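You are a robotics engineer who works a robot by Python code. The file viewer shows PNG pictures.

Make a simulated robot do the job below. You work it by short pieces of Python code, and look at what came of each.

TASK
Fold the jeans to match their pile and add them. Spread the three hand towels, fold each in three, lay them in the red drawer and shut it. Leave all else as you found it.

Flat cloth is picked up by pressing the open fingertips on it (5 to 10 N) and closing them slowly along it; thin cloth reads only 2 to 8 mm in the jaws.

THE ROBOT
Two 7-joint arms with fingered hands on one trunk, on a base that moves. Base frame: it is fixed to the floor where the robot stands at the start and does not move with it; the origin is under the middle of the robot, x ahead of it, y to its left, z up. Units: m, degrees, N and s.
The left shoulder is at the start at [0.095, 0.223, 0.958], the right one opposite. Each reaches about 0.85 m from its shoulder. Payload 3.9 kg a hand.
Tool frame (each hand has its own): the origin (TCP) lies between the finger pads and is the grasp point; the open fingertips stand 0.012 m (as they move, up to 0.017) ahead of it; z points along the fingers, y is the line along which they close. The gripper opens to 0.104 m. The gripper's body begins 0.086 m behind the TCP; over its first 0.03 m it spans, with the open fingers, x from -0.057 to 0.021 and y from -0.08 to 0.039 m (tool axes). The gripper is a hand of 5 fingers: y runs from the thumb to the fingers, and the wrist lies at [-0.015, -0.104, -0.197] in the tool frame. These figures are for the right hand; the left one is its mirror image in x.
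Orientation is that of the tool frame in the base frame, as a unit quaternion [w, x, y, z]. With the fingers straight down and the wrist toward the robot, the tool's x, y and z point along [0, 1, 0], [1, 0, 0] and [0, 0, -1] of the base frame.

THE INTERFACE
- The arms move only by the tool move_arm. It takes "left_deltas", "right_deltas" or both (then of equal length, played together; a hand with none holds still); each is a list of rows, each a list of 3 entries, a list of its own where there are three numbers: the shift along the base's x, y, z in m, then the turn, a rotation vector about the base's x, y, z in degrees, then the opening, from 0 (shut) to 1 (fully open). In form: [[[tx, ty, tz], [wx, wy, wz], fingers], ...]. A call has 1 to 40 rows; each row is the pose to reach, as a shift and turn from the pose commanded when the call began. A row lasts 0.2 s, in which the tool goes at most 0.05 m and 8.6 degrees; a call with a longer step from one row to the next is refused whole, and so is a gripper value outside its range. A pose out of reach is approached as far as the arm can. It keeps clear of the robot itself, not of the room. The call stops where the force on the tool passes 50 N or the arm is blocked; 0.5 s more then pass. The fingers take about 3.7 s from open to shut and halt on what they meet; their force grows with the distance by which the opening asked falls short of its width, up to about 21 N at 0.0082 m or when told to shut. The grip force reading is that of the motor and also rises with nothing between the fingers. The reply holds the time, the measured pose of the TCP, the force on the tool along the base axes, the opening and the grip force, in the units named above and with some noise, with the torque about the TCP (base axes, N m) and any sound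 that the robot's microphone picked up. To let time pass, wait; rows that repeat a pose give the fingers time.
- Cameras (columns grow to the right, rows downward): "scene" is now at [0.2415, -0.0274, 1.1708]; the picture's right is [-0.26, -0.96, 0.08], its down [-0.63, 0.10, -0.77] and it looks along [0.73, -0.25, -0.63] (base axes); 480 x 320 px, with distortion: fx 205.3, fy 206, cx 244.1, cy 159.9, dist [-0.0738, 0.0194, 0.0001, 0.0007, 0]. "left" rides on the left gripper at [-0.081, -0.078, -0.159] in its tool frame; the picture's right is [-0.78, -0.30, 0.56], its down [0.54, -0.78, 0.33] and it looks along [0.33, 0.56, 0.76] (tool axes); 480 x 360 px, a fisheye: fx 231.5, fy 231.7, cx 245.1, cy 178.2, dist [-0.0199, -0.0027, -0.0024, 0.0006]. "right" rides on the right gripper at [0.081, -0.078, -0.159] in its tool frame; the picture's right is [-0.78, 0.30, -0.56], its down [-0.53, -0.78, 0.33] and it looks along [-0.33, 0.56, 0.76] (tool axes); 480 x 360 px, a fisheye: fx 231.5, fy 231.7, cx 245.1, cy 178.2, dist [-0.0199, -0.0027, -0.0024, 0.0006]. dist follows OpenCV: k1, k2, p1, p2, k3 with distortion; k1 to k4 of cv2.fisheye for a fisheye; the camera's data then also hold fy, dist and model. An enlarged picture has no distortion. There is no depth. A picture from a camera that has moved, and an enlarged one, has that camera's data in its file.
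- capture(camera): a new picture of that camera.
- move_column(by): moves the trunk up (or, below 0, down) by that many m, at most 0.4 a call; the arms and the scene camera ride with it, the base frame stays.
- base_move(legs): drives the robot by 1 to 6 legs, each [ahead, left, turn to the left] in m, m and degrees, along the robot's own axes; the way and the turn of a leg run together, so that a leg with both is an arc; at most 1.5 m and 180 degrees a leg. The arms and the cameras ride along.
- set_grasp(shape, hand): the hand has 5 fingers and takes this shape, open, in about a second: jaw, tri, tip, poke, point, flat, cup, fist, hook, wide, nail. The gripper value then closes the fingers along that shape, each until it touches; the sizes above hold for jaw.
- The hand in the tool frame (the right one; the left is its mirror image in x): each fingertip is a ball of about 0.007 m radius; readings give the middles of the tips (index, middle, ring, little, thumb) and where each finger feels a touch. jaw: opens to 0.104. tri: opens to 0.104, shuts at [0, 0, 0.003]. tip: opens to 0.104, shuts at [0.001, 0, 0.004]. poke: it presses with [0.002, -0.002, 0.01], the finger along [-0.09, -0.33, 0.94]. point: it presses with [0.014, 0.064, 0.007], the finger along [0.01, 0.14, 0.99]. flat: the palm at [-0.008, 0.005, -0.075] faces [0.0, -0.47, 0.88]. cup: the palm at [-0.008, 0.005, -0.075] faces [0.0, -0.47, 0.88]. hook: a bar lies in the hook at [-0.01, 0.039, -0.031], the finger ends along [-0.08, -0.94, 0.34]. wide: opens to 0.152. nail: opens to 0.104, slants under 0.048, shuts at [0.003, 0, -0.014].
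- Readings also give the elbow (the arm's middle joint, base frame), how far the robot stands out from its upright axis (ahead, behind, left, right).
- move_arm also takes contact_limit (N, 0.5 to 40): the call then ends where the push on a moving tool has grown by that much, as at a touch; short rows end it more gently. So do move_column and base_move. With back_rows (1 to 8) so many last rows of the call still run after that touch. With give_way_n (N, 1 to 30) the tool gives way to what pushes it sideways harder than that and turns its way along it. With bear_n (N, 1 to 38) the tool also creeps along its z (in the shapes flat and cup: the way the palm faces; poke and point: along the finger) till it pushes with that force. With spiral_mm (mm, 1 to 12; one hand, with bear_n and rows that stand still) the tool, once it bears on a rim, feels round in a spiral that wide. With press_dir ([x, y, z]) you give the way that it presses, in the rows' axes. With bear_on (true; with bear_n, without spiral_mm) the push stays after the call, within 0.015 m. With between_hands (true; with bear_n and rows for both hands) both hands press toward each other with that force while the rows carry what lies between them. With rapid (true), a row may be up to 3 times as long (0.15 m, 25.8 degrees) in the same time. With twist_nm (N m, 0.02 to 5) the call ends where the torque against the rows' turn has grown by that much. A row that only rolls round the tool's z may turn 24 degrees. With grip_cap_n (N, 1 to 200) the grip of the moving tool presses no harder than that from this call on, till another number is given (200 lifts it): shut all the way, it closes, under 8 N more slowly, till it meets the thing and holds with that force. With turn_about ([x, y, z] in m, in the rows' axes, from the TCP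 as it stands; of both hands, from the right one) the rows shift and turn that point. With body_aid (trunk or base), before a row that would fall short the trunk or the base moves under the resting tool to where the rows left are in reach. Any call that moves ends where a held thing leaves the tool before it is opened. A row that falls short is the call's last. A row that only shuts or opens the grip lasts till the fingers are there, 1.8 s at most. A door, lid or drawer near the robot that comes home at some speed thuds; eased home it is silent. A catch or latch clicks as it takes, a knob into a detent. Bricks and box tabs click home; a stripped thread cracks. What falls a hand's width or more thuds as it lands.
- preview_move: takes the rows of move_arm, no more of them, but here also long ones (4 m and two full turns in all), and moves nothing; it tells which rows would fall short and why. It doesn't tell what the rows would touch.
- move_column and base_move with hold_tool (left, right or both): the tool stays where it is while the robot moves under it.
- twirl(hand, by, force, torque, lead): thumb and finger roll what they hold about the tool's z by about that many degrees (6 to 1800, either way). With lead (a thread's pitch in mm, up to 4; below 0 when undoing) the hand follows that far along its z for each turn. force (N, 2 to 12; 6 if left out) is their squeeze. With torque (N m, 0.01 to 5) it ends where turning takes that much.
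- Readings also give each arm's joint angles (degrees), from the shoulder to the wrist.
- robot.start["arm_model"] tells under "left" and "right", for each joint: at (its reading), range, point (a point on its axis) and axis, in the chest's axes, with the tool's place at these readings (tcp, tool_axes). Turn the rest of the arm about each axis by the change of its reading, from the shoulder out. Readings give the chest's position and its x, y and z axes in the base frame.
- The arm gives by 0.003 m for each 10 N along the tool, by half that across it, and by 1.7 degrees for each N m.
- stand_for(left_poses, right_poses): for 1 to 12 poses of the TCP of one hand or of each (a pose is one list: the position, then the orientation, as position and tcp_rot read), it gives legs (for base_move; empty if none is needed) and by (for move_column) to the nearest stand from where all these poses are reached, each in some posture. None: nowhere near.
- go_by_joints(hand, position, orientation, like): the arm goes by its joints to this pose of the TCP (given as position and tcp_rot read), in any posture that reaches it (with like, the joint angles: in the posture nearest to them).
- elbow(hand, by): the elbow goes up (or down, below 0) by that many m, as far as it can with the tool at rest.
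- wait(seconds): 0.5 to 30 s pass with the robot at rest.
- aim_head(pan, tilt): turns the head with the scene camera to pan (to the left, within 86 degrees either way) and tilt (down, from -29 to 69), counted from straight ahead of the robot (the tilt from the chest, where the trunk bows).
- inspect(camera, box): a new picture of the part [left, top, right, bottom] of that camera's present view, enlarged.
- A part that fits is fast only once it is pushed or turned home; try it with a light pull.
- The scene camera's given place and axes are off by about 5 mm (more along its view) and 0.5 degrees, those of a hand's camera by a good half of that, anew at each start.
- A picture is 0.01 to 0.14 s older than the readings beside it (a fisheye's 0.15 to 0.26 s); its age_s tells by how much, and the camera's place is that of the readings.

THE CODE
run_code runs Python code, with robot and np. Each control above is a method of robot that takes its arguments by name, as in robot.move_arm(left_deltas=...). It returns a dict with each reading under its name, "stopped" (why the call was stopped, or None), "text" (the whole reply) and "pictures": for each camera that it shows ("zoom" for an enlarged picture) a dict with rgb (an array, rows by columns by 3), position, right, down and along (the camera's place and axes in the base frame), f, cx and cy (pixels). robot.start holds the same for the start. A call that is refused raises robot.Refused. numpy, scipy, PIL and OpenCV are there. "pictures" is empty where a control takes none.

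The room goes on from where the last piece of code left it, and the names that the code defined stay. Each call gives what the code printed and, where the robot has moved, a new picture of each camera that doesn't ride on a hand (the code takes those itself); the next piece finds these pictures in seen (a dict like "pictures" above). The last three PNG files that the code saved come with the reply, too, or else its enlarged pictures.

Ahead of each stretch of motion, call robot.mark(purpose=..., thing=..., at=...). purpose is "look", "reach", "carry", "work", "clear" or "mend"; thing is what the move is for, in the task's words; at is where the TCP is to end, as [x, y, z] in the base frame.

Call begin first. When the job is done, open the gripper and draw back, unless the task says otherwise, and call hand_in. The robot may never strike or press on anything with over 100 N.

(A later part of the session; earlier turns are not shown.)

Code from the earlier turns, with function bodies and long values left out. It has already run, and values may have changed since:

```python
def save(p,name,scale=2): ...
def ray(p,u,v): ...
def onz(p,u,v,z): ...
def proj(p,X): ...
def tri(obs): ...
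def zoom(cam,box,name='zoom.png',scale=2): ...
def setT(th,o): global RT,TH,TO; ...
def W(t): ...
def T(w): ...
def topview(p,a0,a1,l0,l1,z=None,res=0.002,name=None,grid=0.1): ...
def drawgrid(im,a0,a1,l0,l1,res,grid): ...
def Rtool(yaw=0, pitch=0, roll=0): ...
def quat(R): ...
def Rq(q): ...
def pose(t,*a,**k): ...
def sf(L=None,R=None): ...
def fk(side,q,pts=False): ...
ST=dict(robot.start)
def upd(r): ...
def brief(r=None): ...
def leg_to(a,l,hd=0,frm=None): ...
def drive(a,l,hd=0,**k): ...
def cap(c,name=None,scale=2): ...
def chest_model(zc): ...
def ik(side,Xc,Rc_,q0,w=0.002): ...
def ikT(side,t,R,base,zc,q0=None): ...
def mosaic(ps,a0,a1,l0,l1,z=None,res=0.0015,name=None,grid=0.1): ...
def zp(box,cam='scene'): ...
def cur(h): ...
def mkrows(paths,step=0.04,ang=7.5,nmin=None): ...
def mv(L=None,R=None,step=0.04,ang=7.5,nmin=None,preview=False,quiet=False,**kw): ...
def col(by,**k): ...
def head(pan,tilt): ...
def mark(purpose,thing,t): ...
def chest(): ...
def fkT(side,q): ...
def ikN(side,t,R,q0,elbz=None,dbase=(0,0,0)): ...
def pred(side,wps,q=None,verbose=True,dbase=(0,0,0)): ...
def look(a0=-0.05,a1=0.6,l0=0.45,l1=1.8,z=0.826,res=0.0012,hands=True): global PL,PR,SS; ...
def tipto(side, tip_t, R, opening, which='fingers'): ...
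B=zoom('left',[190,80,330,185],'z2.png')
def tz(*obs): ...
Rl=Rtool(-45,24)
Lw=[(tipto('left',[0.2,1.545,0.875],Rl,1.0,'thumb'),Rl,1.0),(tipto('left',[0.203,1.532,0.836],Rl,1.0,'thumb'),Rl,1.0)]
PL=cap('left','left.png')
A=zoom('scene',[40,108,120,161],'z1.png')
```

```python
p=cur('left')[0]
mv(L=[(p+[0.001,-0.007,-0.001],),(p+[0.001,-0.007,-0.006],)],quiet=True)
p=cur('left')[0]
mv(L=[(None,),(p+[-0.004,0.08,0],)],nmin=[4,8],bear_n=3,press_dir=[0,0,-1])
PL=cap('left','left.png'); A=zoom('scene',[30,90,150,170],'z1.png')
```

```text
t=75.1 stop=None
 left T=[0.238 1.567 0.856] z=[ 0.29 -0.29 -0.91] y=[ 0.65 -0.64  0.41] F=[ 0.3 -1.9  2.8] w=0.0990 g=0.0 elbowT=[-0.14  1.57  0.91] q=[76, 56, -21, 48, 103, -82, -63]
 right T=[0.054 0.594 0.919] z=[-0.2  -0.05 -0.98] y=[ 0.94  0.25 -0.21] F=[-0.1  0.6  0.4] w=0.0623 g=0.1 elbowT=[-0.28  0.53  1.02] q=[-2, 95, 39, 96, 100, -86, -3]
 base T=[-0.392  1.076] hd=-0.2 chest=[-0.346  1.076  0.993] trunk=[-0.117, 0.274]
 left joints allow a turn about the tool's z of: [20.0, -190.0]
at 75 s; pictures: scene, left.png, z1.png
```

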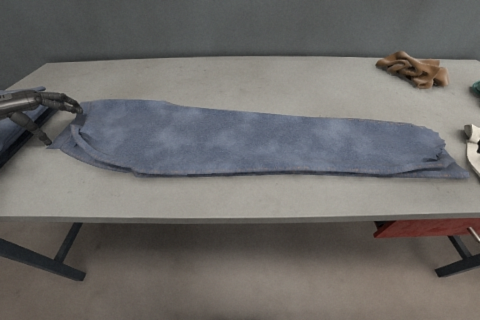

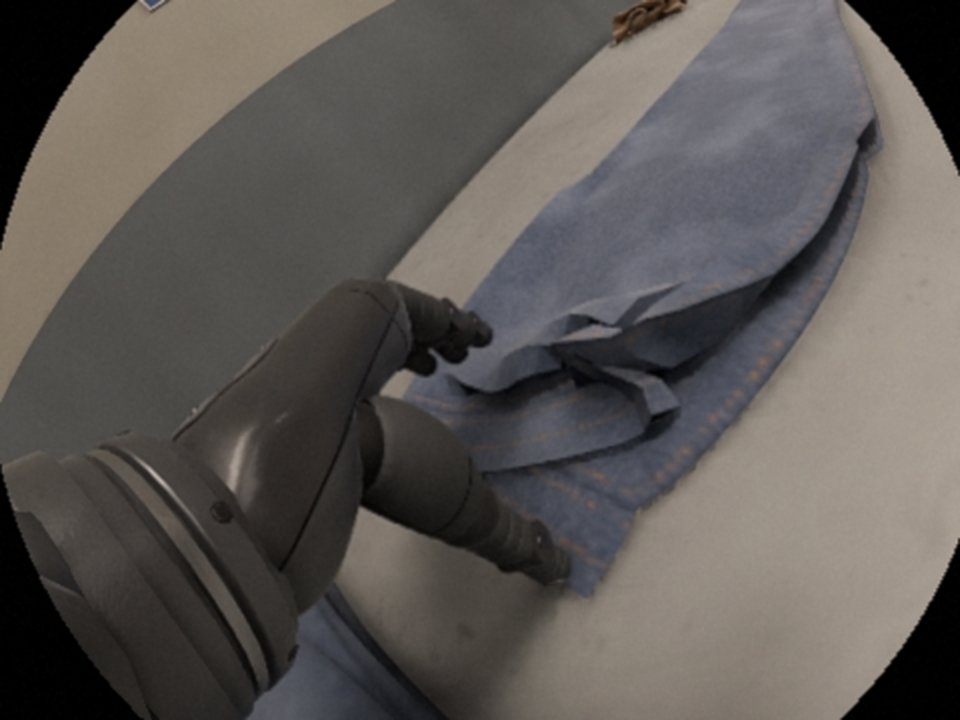

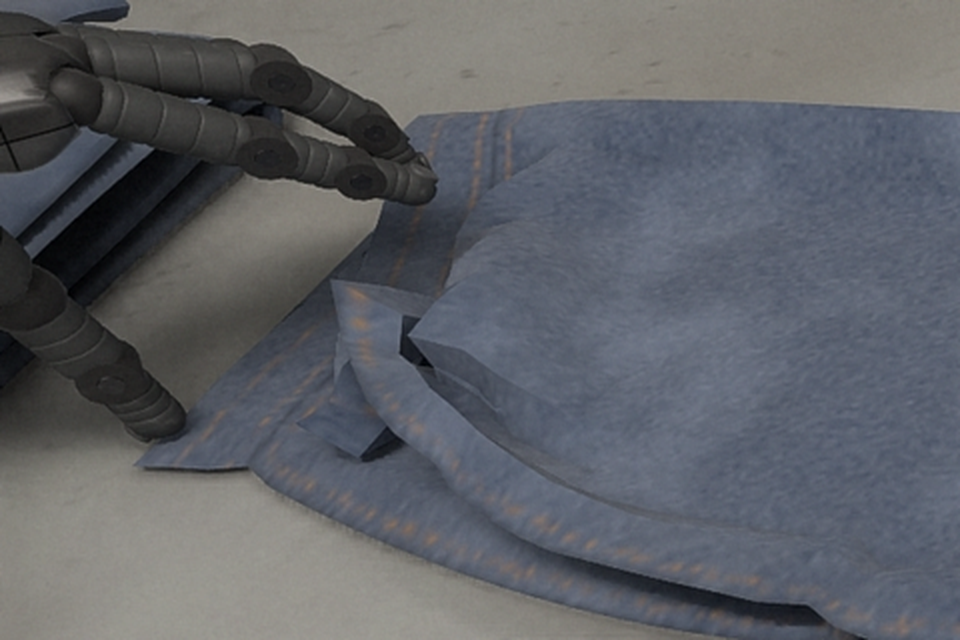

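```python
Rl=Rtool(22,0)
p=cur('left')[0]
Lw=[(p+[-0.01,-0.005,0.05],Rtool(-30,20),0.9),([0.2,1.55,0.895],Rl,0.5),([0.198,1.536,0.86],Rl,0.5),([0.197,1.531,0.837],Rl,0.5)]
pred('left',Lw)
mark('mend','jeans',Lw[-1][0])
mv(L=Lw,step=[0.03,0.03,0.02,0.012])
PL=cap('left','left.png'); A=zoom('scene',[30,90,150,170],'z1.png')
```

```text
left [0.228 1.562 0.906] q [ 73  64 -22  69  95 -73 -37] err 0.0 0.0 elbow [-0.17   1.59   0.919]
left [0.2   1.55  0.895] q [ 81  62 -35  89  54 -93  32] err 0.0 0.0 elbow [-0.153  1.584  0.932]
left [0.198 1.536 0.86 ] q [ 75  63 -35  93  53 -89  37] err 0.0 0.0 elbow [-0.163  1.587  0.919]
left [0.197 1.531 0.837] q [ 72  64 -35  95  52 -86  39] err 0.0 0.0 elbow [-0.17   1.589  0.913]
t=78.6 stop=None
 left T=[0.197 1.531 0.837] z=[ 0.  0. -1.] y=[0.93 0.37 0.  ] F=[0.  0.4 2.3] w=0.0519 g=0.0 elbowT=[-0.17  1.59  0.92] q=[73, 65, -37, 95, 53, -85, 39]
 right T=[0.054 0.594 0.919] z=[-0.2  -0.05 -0.98] y=[ 0.94  0.25 -0.21] F=[-0.2  0.6  0.2] w=0.0623 g=0.0 elbowT=[-0.28  0.53  1.02] q=[-2, 95, 40, 96, 100, -86, -3]
 base T=[-0.392  1.076] hd=-0.2 chest=[-0.345  1.075  0.992] trunk=[-0.117, 0.274]
 left joints allow a turn about the tool's z of: [110.0, -130.0]
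at 79 s; pictures: scene, left.png, z1.png
```

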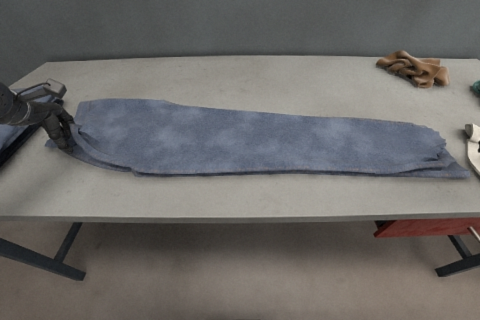

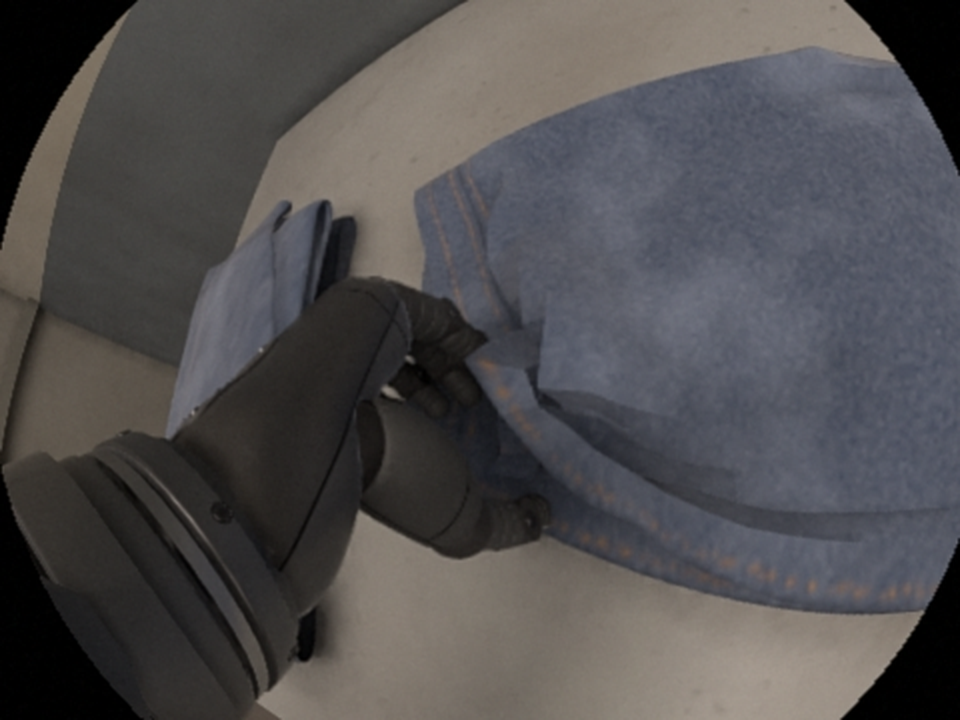

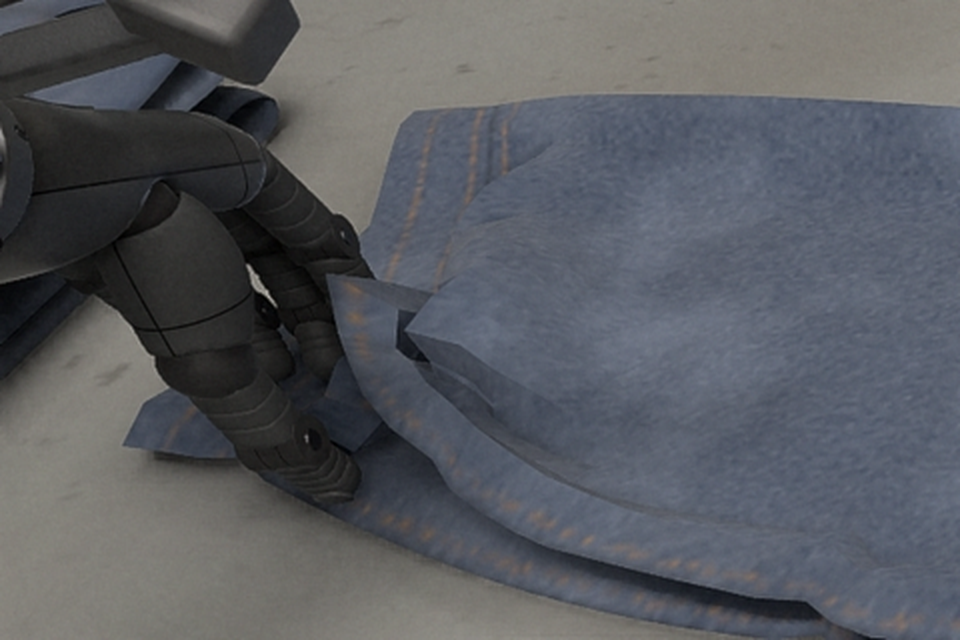

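```python
mv(L=[(None,None,0.0)],nmin=[8])
mark('mend','jeans',[0.2,1.6,0.855])
mv(L=[([0.2,1.545,0.855],Rtool(10,0)),([0.202,1.595,0.853],Rtool(-5,0))],step=0.012)
PL=cap('left','left.png'); A=zoom('scene',[10,90,150,183],'z1.png')
```

```text
t=81.0 stop=None
 left T=[0.197 1.531 0.837] z=[ 0.  0. -1.] y=[0.93 0.37 0.  ] F=[-0.1 -0.   2.6] w=0.0131 g=20.8 elbowT=[-0.17  1.59  0.92] q=[73, 65, -37, 95, 54, -85, 39]
 right T=[0.054 0.593 0.919] z=[-0.2  -0.05 -0.98] y=[ 0.94  0.25 -0.21] F=[-0.3  0.8  0.2] w=0.0623 g=0.1 elbowT=[-0.28  0.53  1.02] q=[-2, 95, 39, 96, 100, -86, -3]
 base T=[-0.392  1.076] hd=-0.2 chest=[-0.345  1.075  0.992] trunk=[-0.117, 0.274]
 left joints allow a turn about the tool's z of: [110.0, -130.0]
t=82.8 stop=None
 left T=[0.203 1.595 0.852] z=[ 0.01  0.   -1.  ] y=[ 1.   -0.08  0.01] F=[ 0.1 -1.4 -0.2] w=0.0063 g=21.1 elbowT=[-0.18  1.6   0.93] q=[75, 67, -32, 76, 74, -77, -5]
 right T=[0.054 0.594 0.919] z=[-0.2  -0.05 -0.98] y=[ 0.94  0.25 -0.21] F=[-0.3  0.6  0.1] w=0.0623 g=0.0 elbowT=[-0.28  0.53  1.02] q=[-1, 95, 40, 96, 100, -86, -3]
 base T=[-0.392  1.076] hd=-0.2 chest=[-0.345  1.076  0.992] trunk=[-0.117, 0.274]
 left joints allow a turn about the tool's z of: [60.0, -150.0]
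at 83 s; pictures: scene, left.png, z1.png
```

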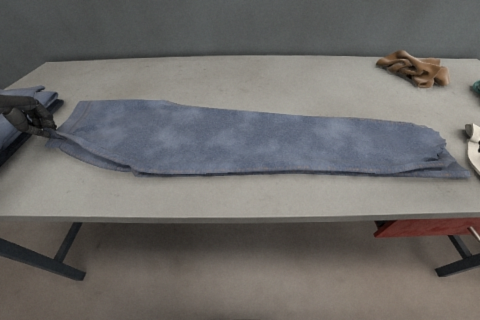

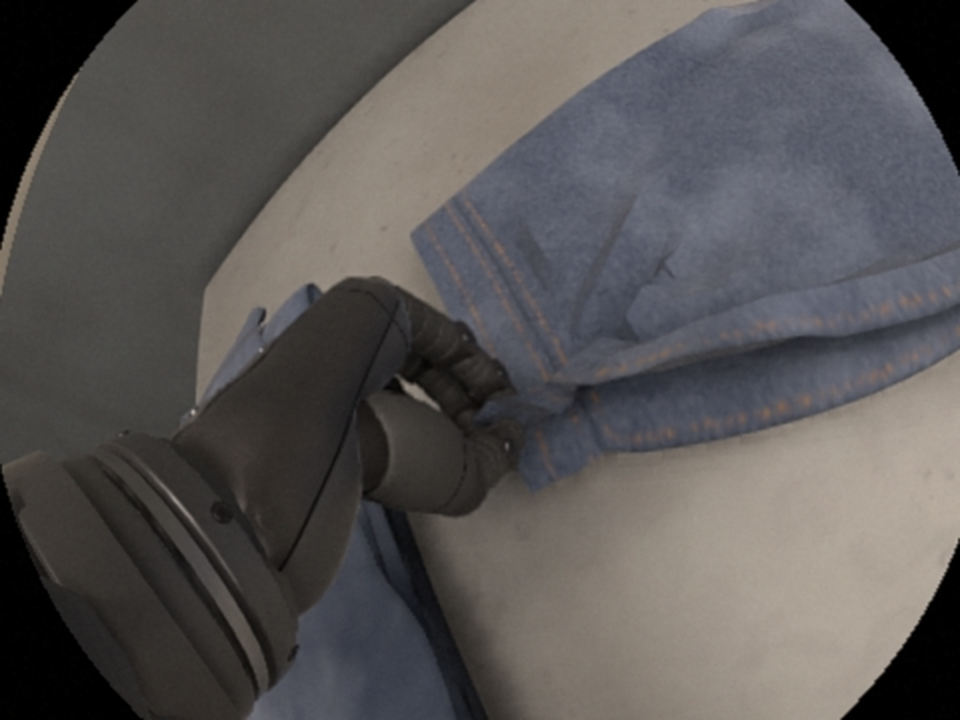

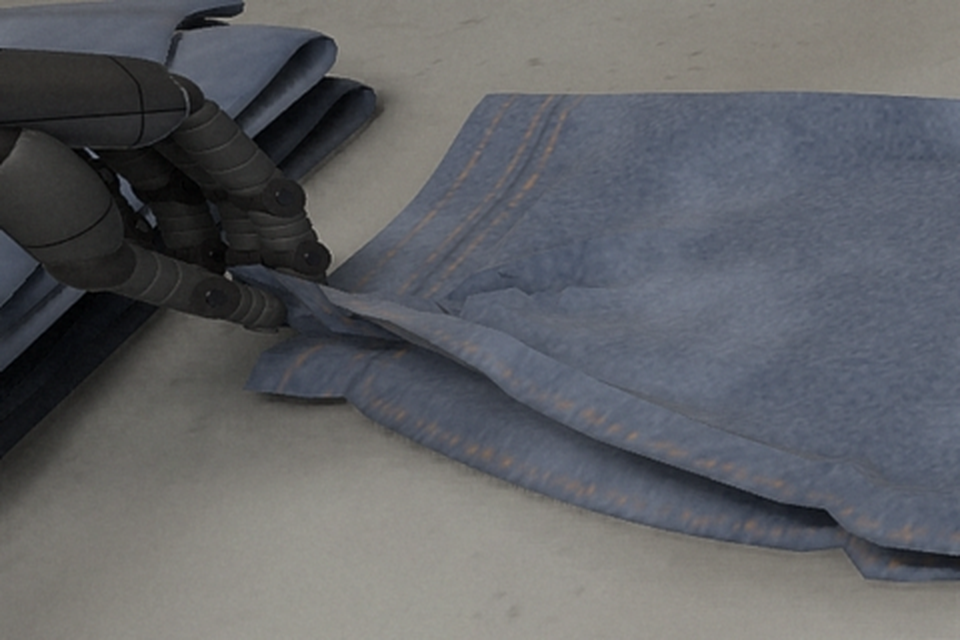

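```python
mv(L=[([0.192,1.603,0.842],Rtool(-5,0))],step=0.012,quiet=True)
mark('clear','jeans',[0.17,1.5,0.96])
mv(L=[(None,None,0.3),([0.19,1.6,0.89],None,0.45),([0.17,1.45,0.97],Rtool(-35,0),0.6)],R=[(None,),([0.05,0.6,0.96],Rtool(10,-5)),([0.04,0.6,1.02],Rtool(0,0))],nmin=[4,2,3])
look(hands=False)
db=(0.06,-0.26,0)
q=pred('left',[([0.19,0.62,0.92],Rtool(-90,-4)),([0.19,0.585,0.835],Rtool(-90,-4)),([0.23,0.88,1.08],Rtool(-90,20)),([0.26,1.18,0.86],Rtool(-90,25)),([0.26,1.25,0.85],Rtool(-90,-10))],dbase=db)
```

```text
t=87.5 stop=None
 left T=[0.169 1.45  0.97 ] z=[-0.  0. -1.] y=[ 0.81 -0.58 -0.  ] F=[0.1 0.  0.1] w=0.0610 g=0.1 elbowT=[-0.12  1.57  0.96] q=[93, 57, -32, 84, 85, -99, -13]
 right T=[0.04 0.6  1.02] z=[ 0.   -0.01 -1.  ] y=[1. 0. 0.] F=[ 0.2  0.1 -0.2] w=0.0623 g=0.1 elbowT=[-0.29  0.53  1.02] q=[9, 95, 47, 101, 94, -93, 14]
 base T=[-0.392  1.076] hd=-0.2 chest=[-0.345  1.076  0.992] trunk=[-0.117, 0.274]
 left joints allow a turn about the tool's z of: [60.0, -160.0] | right joints allow a turn about the tool's z of: [140.0, -100.0]
left [0.19 0.62 0.92] q [105 -14 -55  55  82 -88 -24] err 0.0 0.0 elbow [0.066 0.944 0.99 ]
left [0.19  0.585 0.835] q [ 97 -18 -60  52  77 -80 -26] err 0.0 0.0 elbow [0.057 0.923 0.947]
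left [0.23 0.88 1.08] q [106  18 -31  65 102 -99 -33] err 0.0 0.0 elbow [0.067 1.131 1.   ]
left [0.26 1.18 0.86] q [  90   42  -33   35  110 -113  -85] err 0.0 0.0 elbow [-0.001  1.251  0.932]
left [0.26 1.25 0.85] q [  98   45  -49   45   88 -112  -87] err 0.0 0.0 elbow [-0.006  1.261  0.965]
at 88 s; pictures: scene, scene.png, top.png
```

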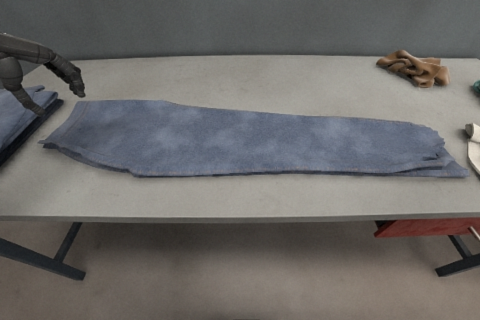

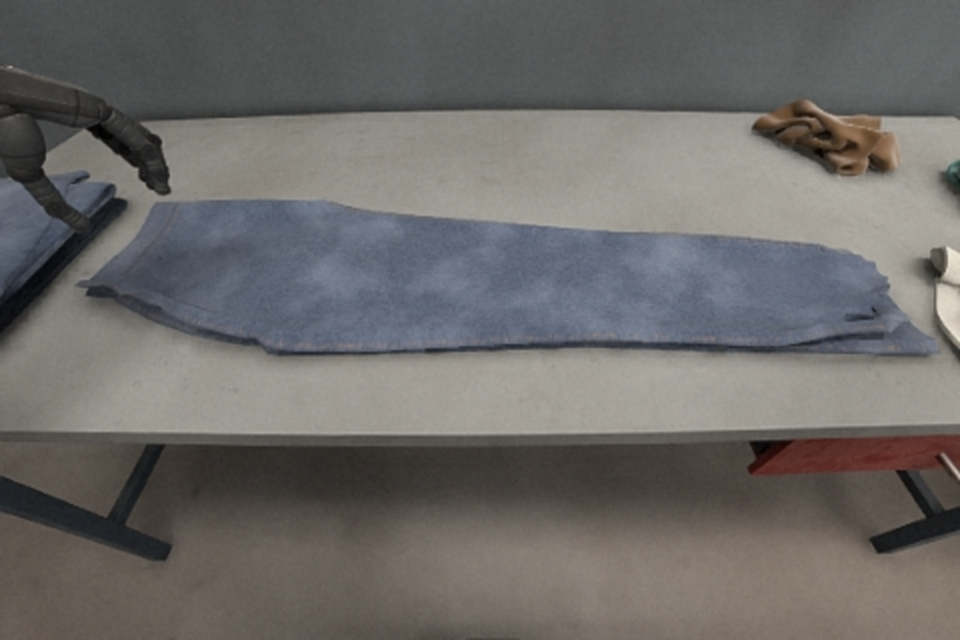

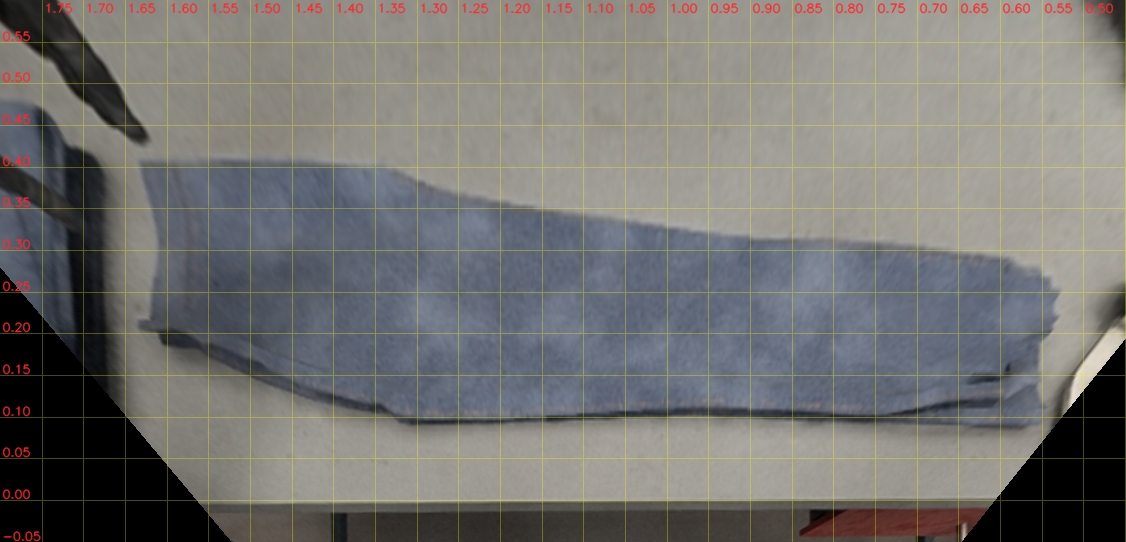

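```python
mark('reach','jeans',[0.19,0.6,0.9])
drive(-0.33,0.83)
Lw=[([0.22,0.85,0.97],Rtool(-70,0),0.7),([0.195,0.63,0.92],Rtool(-90,-4),0.7)]
pred('left',Lw); mv(L=Lw,preview=True)
mv(L=Lw,step=0.045)
look(0,0.5,0.4,1.3,res=0.001)
```

```text
t=89.7 stop=None
 left T=[0.231 1.211 0.97 ] z=[-0.    0.01 -1.  ] y=[ 0.82 -0.57 -0.  ] F=[-0.   0.1  0. ] w=0.0610 g=0.1 elbowT=[-0.06  1.33  0.96] q=[92, 57, -32, 84, 85, -99, -13]
 right T=[0.108 0.359 1.02 ] z=[-0. -0. -1.] y=[ 1.    0.01 -0.  ] F=[0.1 0.1 0. ] w=0.0623 g=0.1 elbowT=[-0.22  0.28  1.02] q=[9, 95, 46, 101, 94, -93, 14]
 base T=[-0.33   0.835] hd=0.5 chest=[-0.281  0.832  0.992] trunk=[-0.116, 0.275]
left [0.22 0.85 0.97] q [100  18 -46  85  85 -95  -7] err 0.0 0.0 elbow [0.07  1.143 0.968]
left [0.195 0.63  0.92 ] q [106 -16 -55  52  82 -87 -25] err 0.0 0.0 elbow [0.065 0.953 0.994]
16 rows: every row is in reach
left fingertips at the last pose, as now bent (base frame): [[0.796, -0.054, 0.913], [0.813, -0.058, 0.913], [0.829, -0.063, 0.917], [0.843, -0.069, 0.929], [0.819, 0.019, 0.92]]
t=93.8 stop=None
 left T=[0.194 0.63  0.92 ] z=[-0.    0.07 -1.  ] y=[ 0.   -1.   -0.07] F=[-0.1 -0.   0.1] w=0.0712 g=0.1 elbowT=[0.07 0.98 1.03] q=[113, -11, -70, 53, 99, -78, -23]
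 right T=[0.108 0.359 1.02 ] z=[ 0.   -0.01 -1.  ] y=[1.   0.01 0.  ] F=[-0.1  0.1  0. ] w=0.0623 g=0.0 elbowT=[-0.22  0.29  1.03] q=[9, 95, 47, 101, 94, -93, 14]
 base T=[-0.33   0.835] hd=0.5 chest=[-0.281  0.83   0.991] trunk=[-0.116, 0.275]
 left joints allow a turn about the tool's z of: [20.0, -80.0]
at 94 s; pictures: scene, scene.png, top.png, hands.png
```

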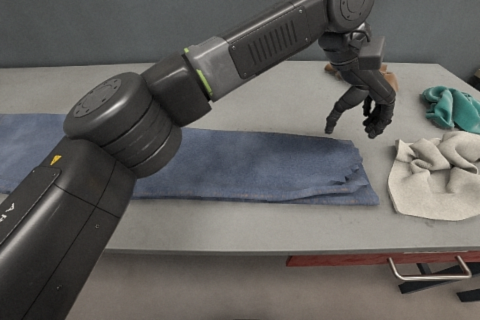

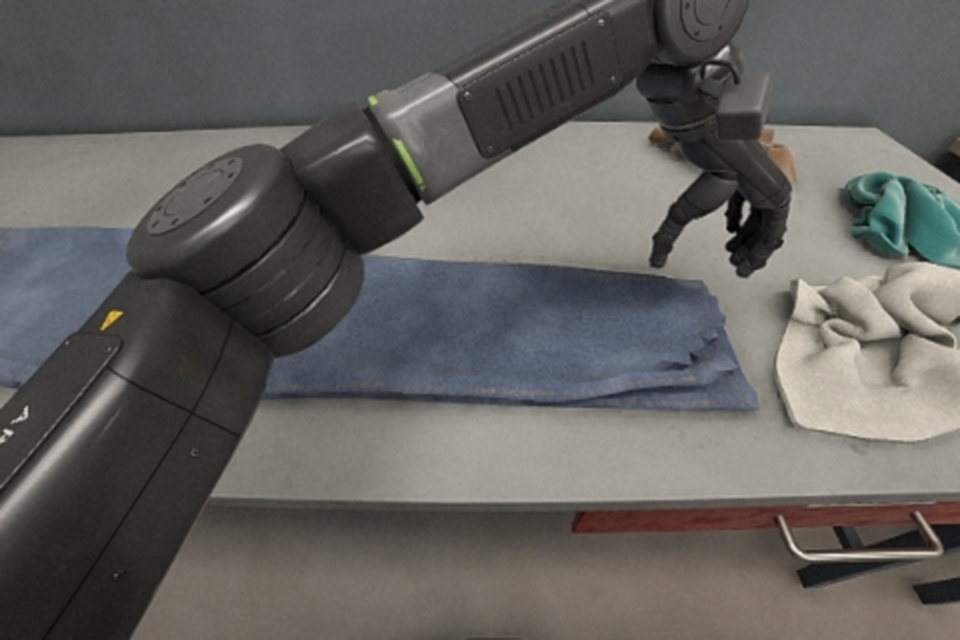

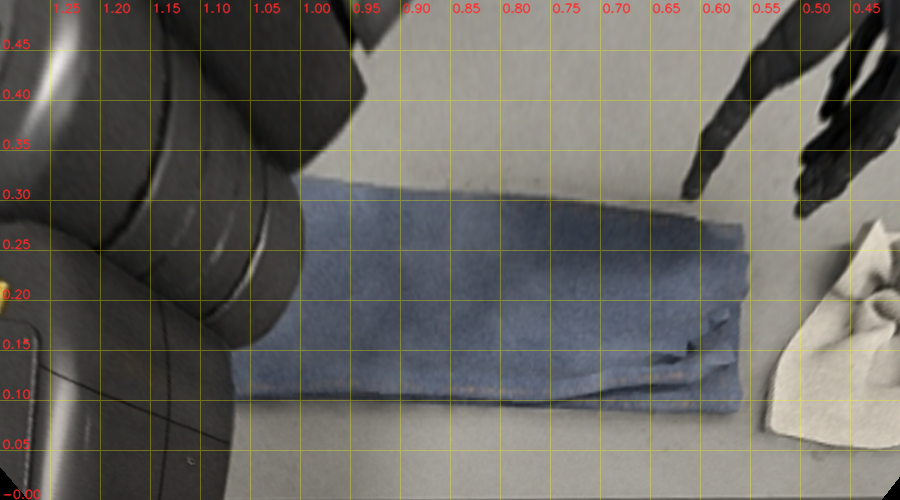

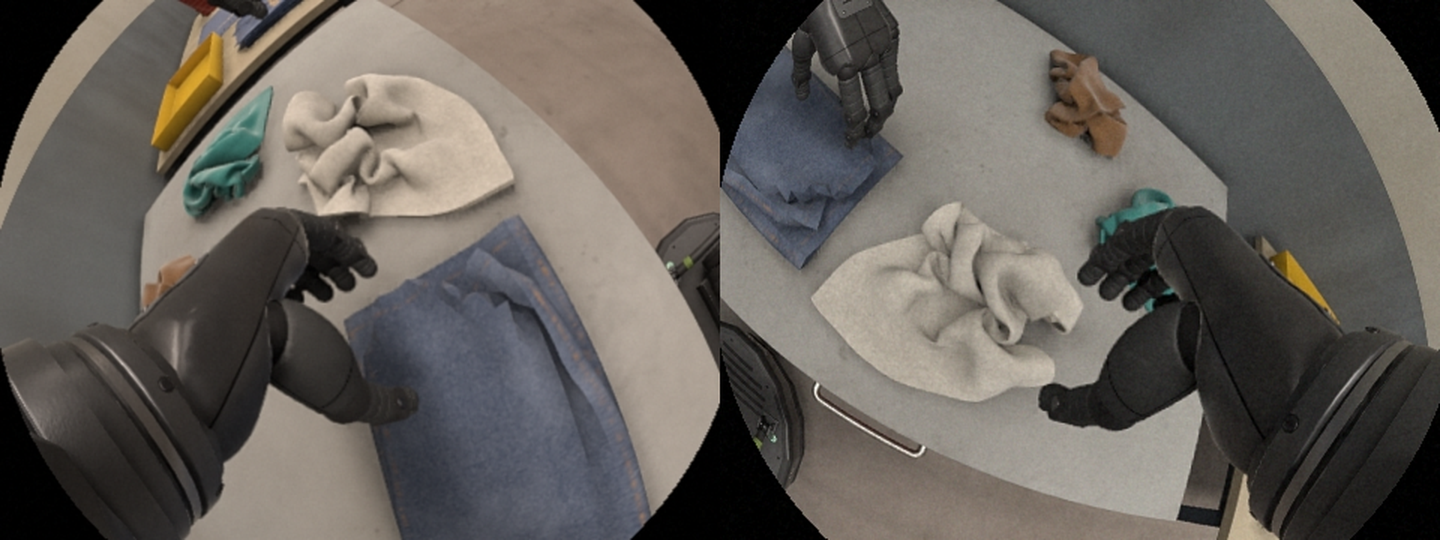

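```python
A=zoom('right',[5,85,135,183],'z1.png'); B=zoom('left',[220,130,370,243],'z2.png')
mosaic([B],0.05,0.35,0.5,0.75,z=0.823,res=0.0004,grid=0.02,name='t1.png');
```

```text
at 94 s; pictures: z1.png, z2.png, t1.png
```

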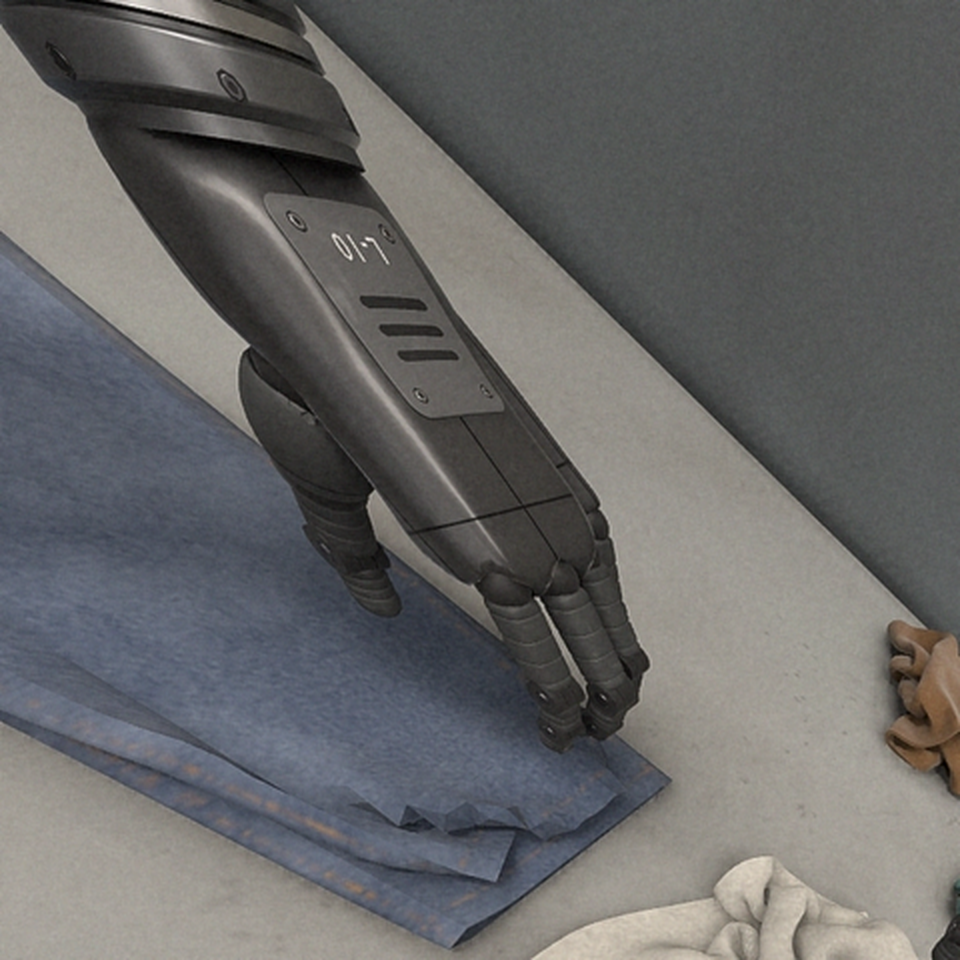

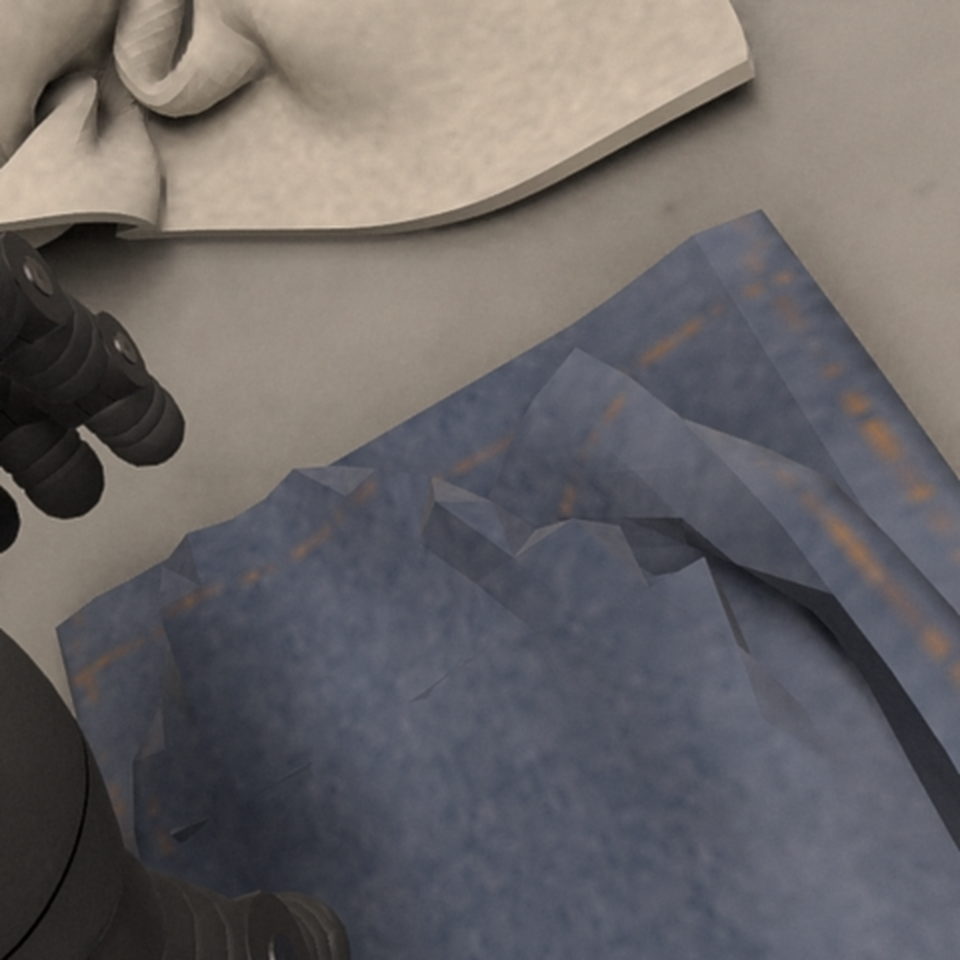

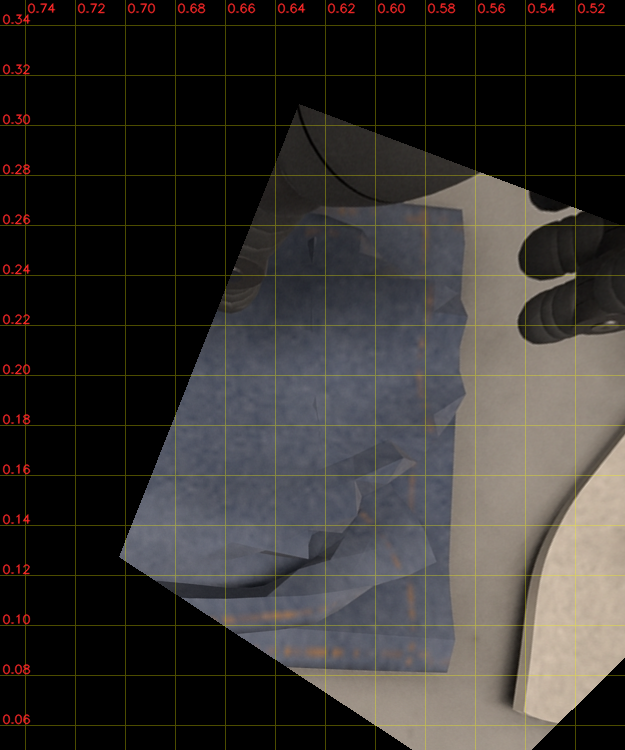

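```python
mark('reach','jeans',[0.178,0.597,0.833])
mv(L=[([0.18,0.598,0.87],),([0.178,0.597,0.839],)],step=[0.03,0.016],quiet=True)
mv(L=[(None,)],nmin=[4],bear_n=7,press_dir=[0,0,-1])
print(ST['left_torque'])
p=cur('left')[0]
mark('work','jeans',p+[0,0.025,0])
mv(L=[(p+[0,0.025,0],Rtool(-90,-6),0.1),(None,None,0.0)],nmin=[14,2],bear_n=8,press_dir=[0,0,-1])
A=zoom('right',[5,110,135,208],'z1.png'); B=zoom('scene',[310,110,430,190],'z2.png')
```

```text
t=96.4 stop=None
 left T=[0.178 0.598 0.835] z=[-0.    0.07 -1.  ] y=[ 0.   -1.   -0.07] F=[0.  0.  3.7] w=0.0714 g=0.1 elbowT=[0.07 0.97 1.01] q=[110, -12, -85, 57, 104, -64, -22]
 right T=[0.108 0.36  1.02 ] z=[ 0.   -0.01 -1.  ] y=[1.   0.01 0.  ] F=[ 0.2  0.1 -0.1] w=0.0623 g=0.1 elbowT=[-0.22  0.29  1.03] q=[9, 95, 46, 101, 94, -93, 14]
 base T=[-0.33   0.835] hd=0.5 chest=[-0.281  0.83   0.992] trunk=[-0.116, 0.275]
 left_touch: [-, [0.0069, 0.0428, 0.0116], -, -, -] | left joints allow a turn about the tool's z of: [20.0, -60.0]
[0.13, -0.03, 0.01]
t=100.1 stop=None
 left T=[0.177 0.621 0.835] z=[ 0.    0.09 -1.  ] y=[-0.   -1.   -0.09] F=[ 0.3 -2.   9.5] w=0.0122 g=21.2 elbowT=[0.07 0.99 1.01] q=[110, -8, -85, 62, 104, -65, -21]
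 right T=[0.108 0.359 1.02 ] z=[ 0.   -0.01 -1.  ] y=[1.   0.01 0.  ] F=[ 0.2  0.1 -0.1] w=0.0623 g=0.1 elbowT=[-0.22  0.29  1.03] q=[9, 95, 46, 101, 94, -93, 14]
 base T=[-0.33   0.835] hd=0.5 chest=[-0.282  0.83   0.992] trunk=[-0.116, 0.275]
 left joints allow a turn about the tool's z of: [30.0, -70.0]
at 100 s; pictures: scene, z1.png, z2.png
```

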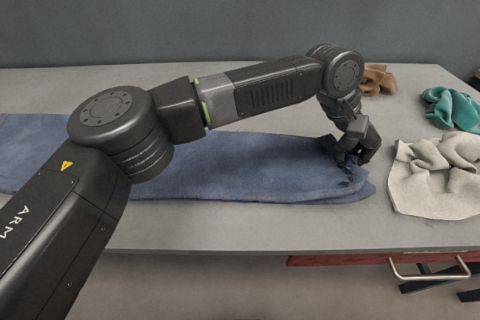

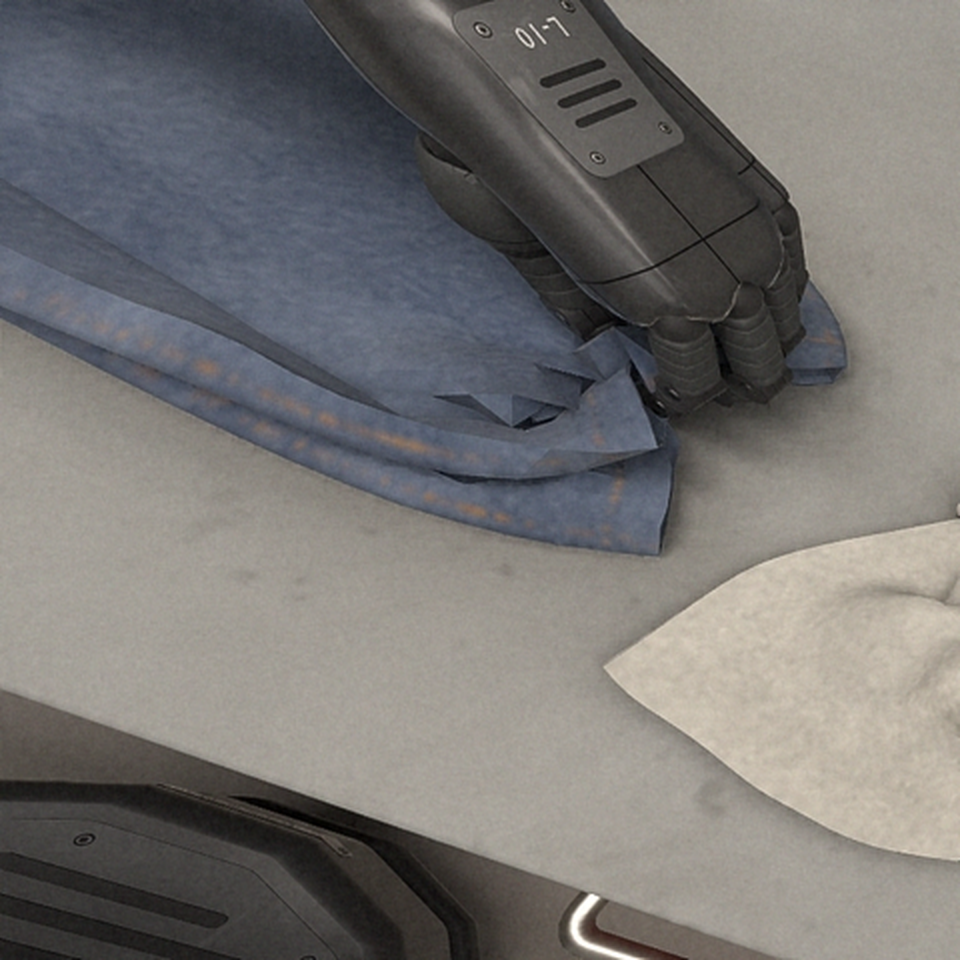

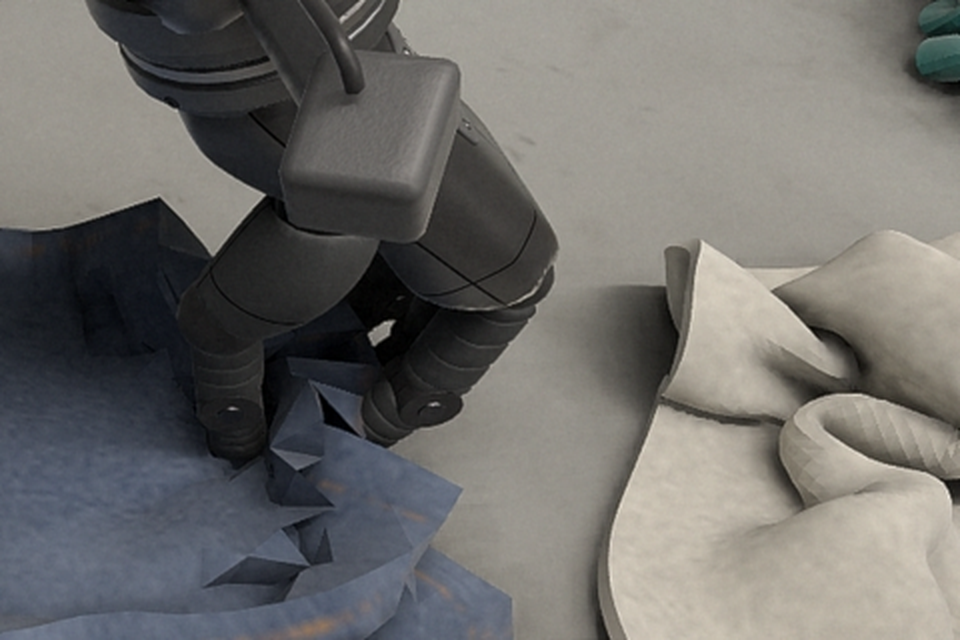

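```python
mark('work','jeans',[0.19,0.79,1.0])
mv(L=[([0.18,0.64,0.87],Rtool(-90,0)),([0.19,0.79,1.0],Rtool(-90,20))],step=[0.018,0.03])
A=cap('right','right.png'); cap('scene','scene.png');
```

```text
t=103.5 stop=None
 left T=[0.191 0.793 0.995] z=[-0.   -0.33 -0.94] y=[ 0.   -0.94  0.33] F=[ 0.1 -0.3 -1.1] w=0.0047 g=21.0 elbowT=[0.05 1.19 1.02] q=[110, 26, -67, 85, 120, -65, -29]
 right T=[0.108 0.359 1.02 ] z=[ 0.   -0.01 -1.  ] y=[1.   0.01 0.  ] F=[ 0.1  0.1 -0.1] w=0.0623 g=0.1 elbowT=[-0.22  0.28  1.02] q=[9, 95, 47, 101, 94, -93, 14]
 base T=[-0.33   0.835] hd=0.5 chest=[-0.28   0.831  0.991] trunk=[-0.116, 0.275]
 left joints allow a turn about the tool's z of: [80.0, -210.0]
at 105 s; pictures: scene, right.png, scene.png
```

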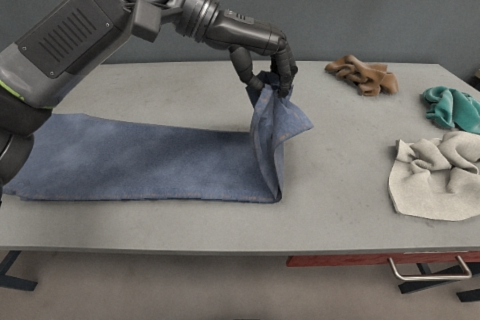

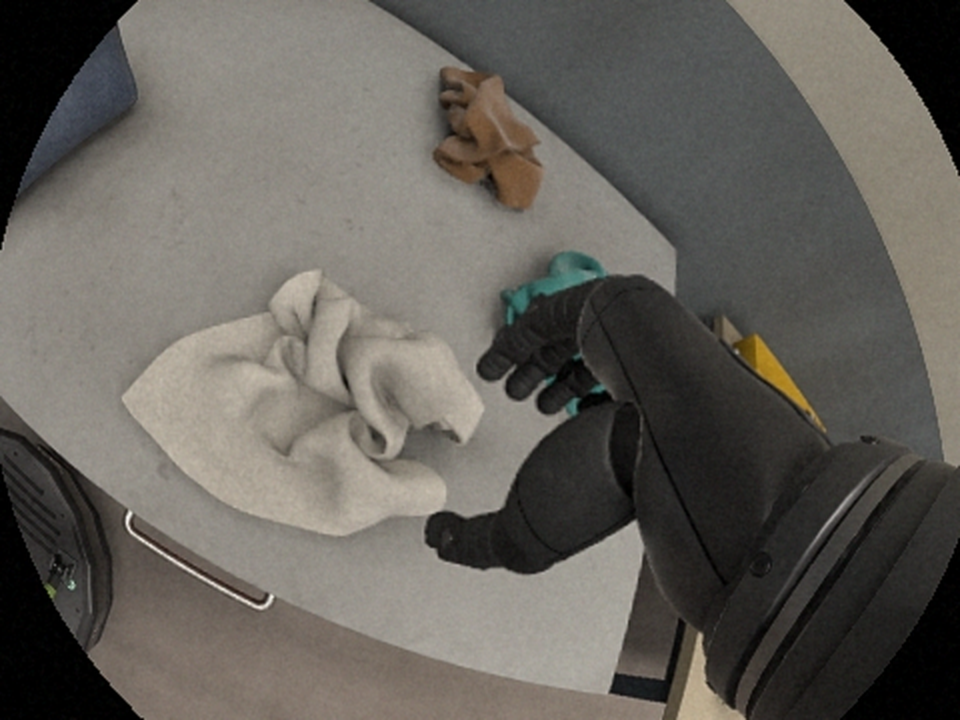

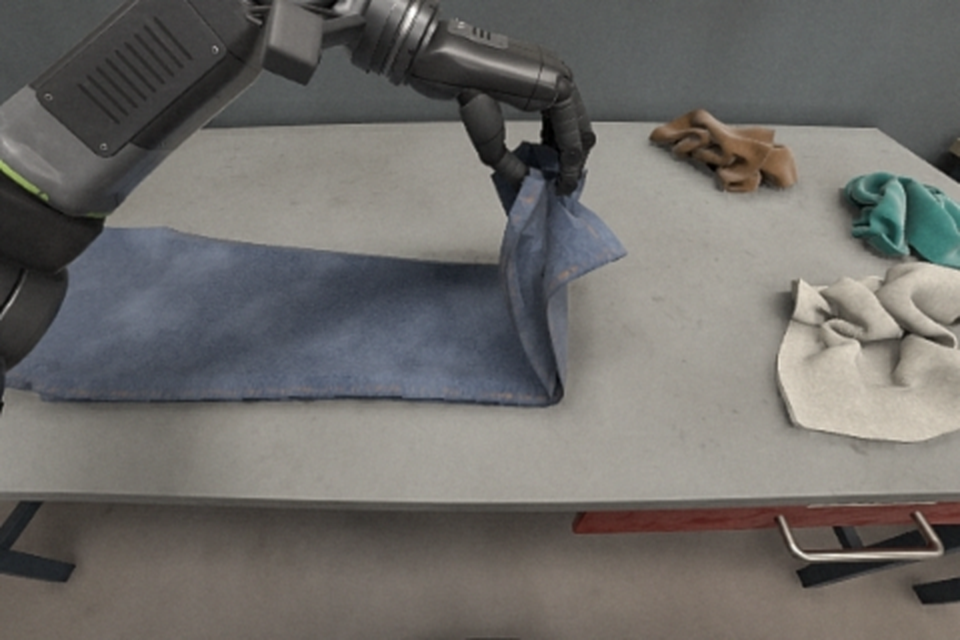

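```python
mark('work','jeans',[0.2,1.15,0.86])
drive(-0.33,1.03)
Lw=[([0.197,1.08,0.925],Rtool(-90,25)),([0.2,1.15,0.858],Rtool(-90,25))]
pred('left',Lw)
mv(L=Lw,step=0.022)
look(0,0.5,0.7,1.7,res=0.001)
```

```text
t=106.3 stop=None
 left T=[0.191 0.985 0.995] z=[-0.   -0.33 -0.94] y=[-0.01 -0.94  0.33] F=[ 0.2 -1.  -1.1] w=0.0046 g=21.2 elbowT=[0.06 1.38 1.02] q=[110, 26, -67, 85, 119, -64, -29]
 right T=[0.106 0.553 1.018] z=[-0. -0. -1.] y=[ 1.    0.01 -0.  ] F=[ 0.5  0.1 -0.1] w=0.0623 g=0.1 elbowT=[-0.23  0.48  1.02] q=[9, 95, 47, 101, 94, -93, 14]
 base T=[-0.33   1.029] hd=-0.5 chest=[-0.28   1.027  0.991] trunk=[-0.116, 0.275]
left [0.197 1.08  0.925] q [ 96  42 -63  93 125 -63 -43] err 0.0 0.0 elbow [0.011 1.457 0.952]
left [0.2   1.15  0.858] q [ 87  50 -61  92 128 -66 -57] err 0.0 0.0 elbow [-0.029  1.493  0.921]
t=109.3 stop=None
 left T=[0.2   1.153 0.859] z=[ 0.   -0.42 -0.91] y=[-0.   -0.91  0.42] F=[ 0.5 -1.6 -0.3] w=0.0046 g=21.1 elbowT=[-0.03  1.5   0.92] q=[87, 50, -60, 92, 128, -66, -56]
 right T=[0.105 0.556 1.02 ] z=[ 0.   -0.01 -1.  ] y=[1.   0.01 0.  ] F=[-0.   0.1 -0.2] w=0.0623 g=0.0 elbowT=[-0.23  0.48  1.02] q=[9, 95, 47, 101, 94, -93, 14]
 base T=[-0.33   1.029] hd=-0.5 chest=[-0.28   1.03   0.991] trunk=[-0.116, 0.275]
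 left joints allow a turn about the tool's z of: [130.0, -240.0]
at 110 s; pictures: scene, scene.png, top.png, hands.png
```

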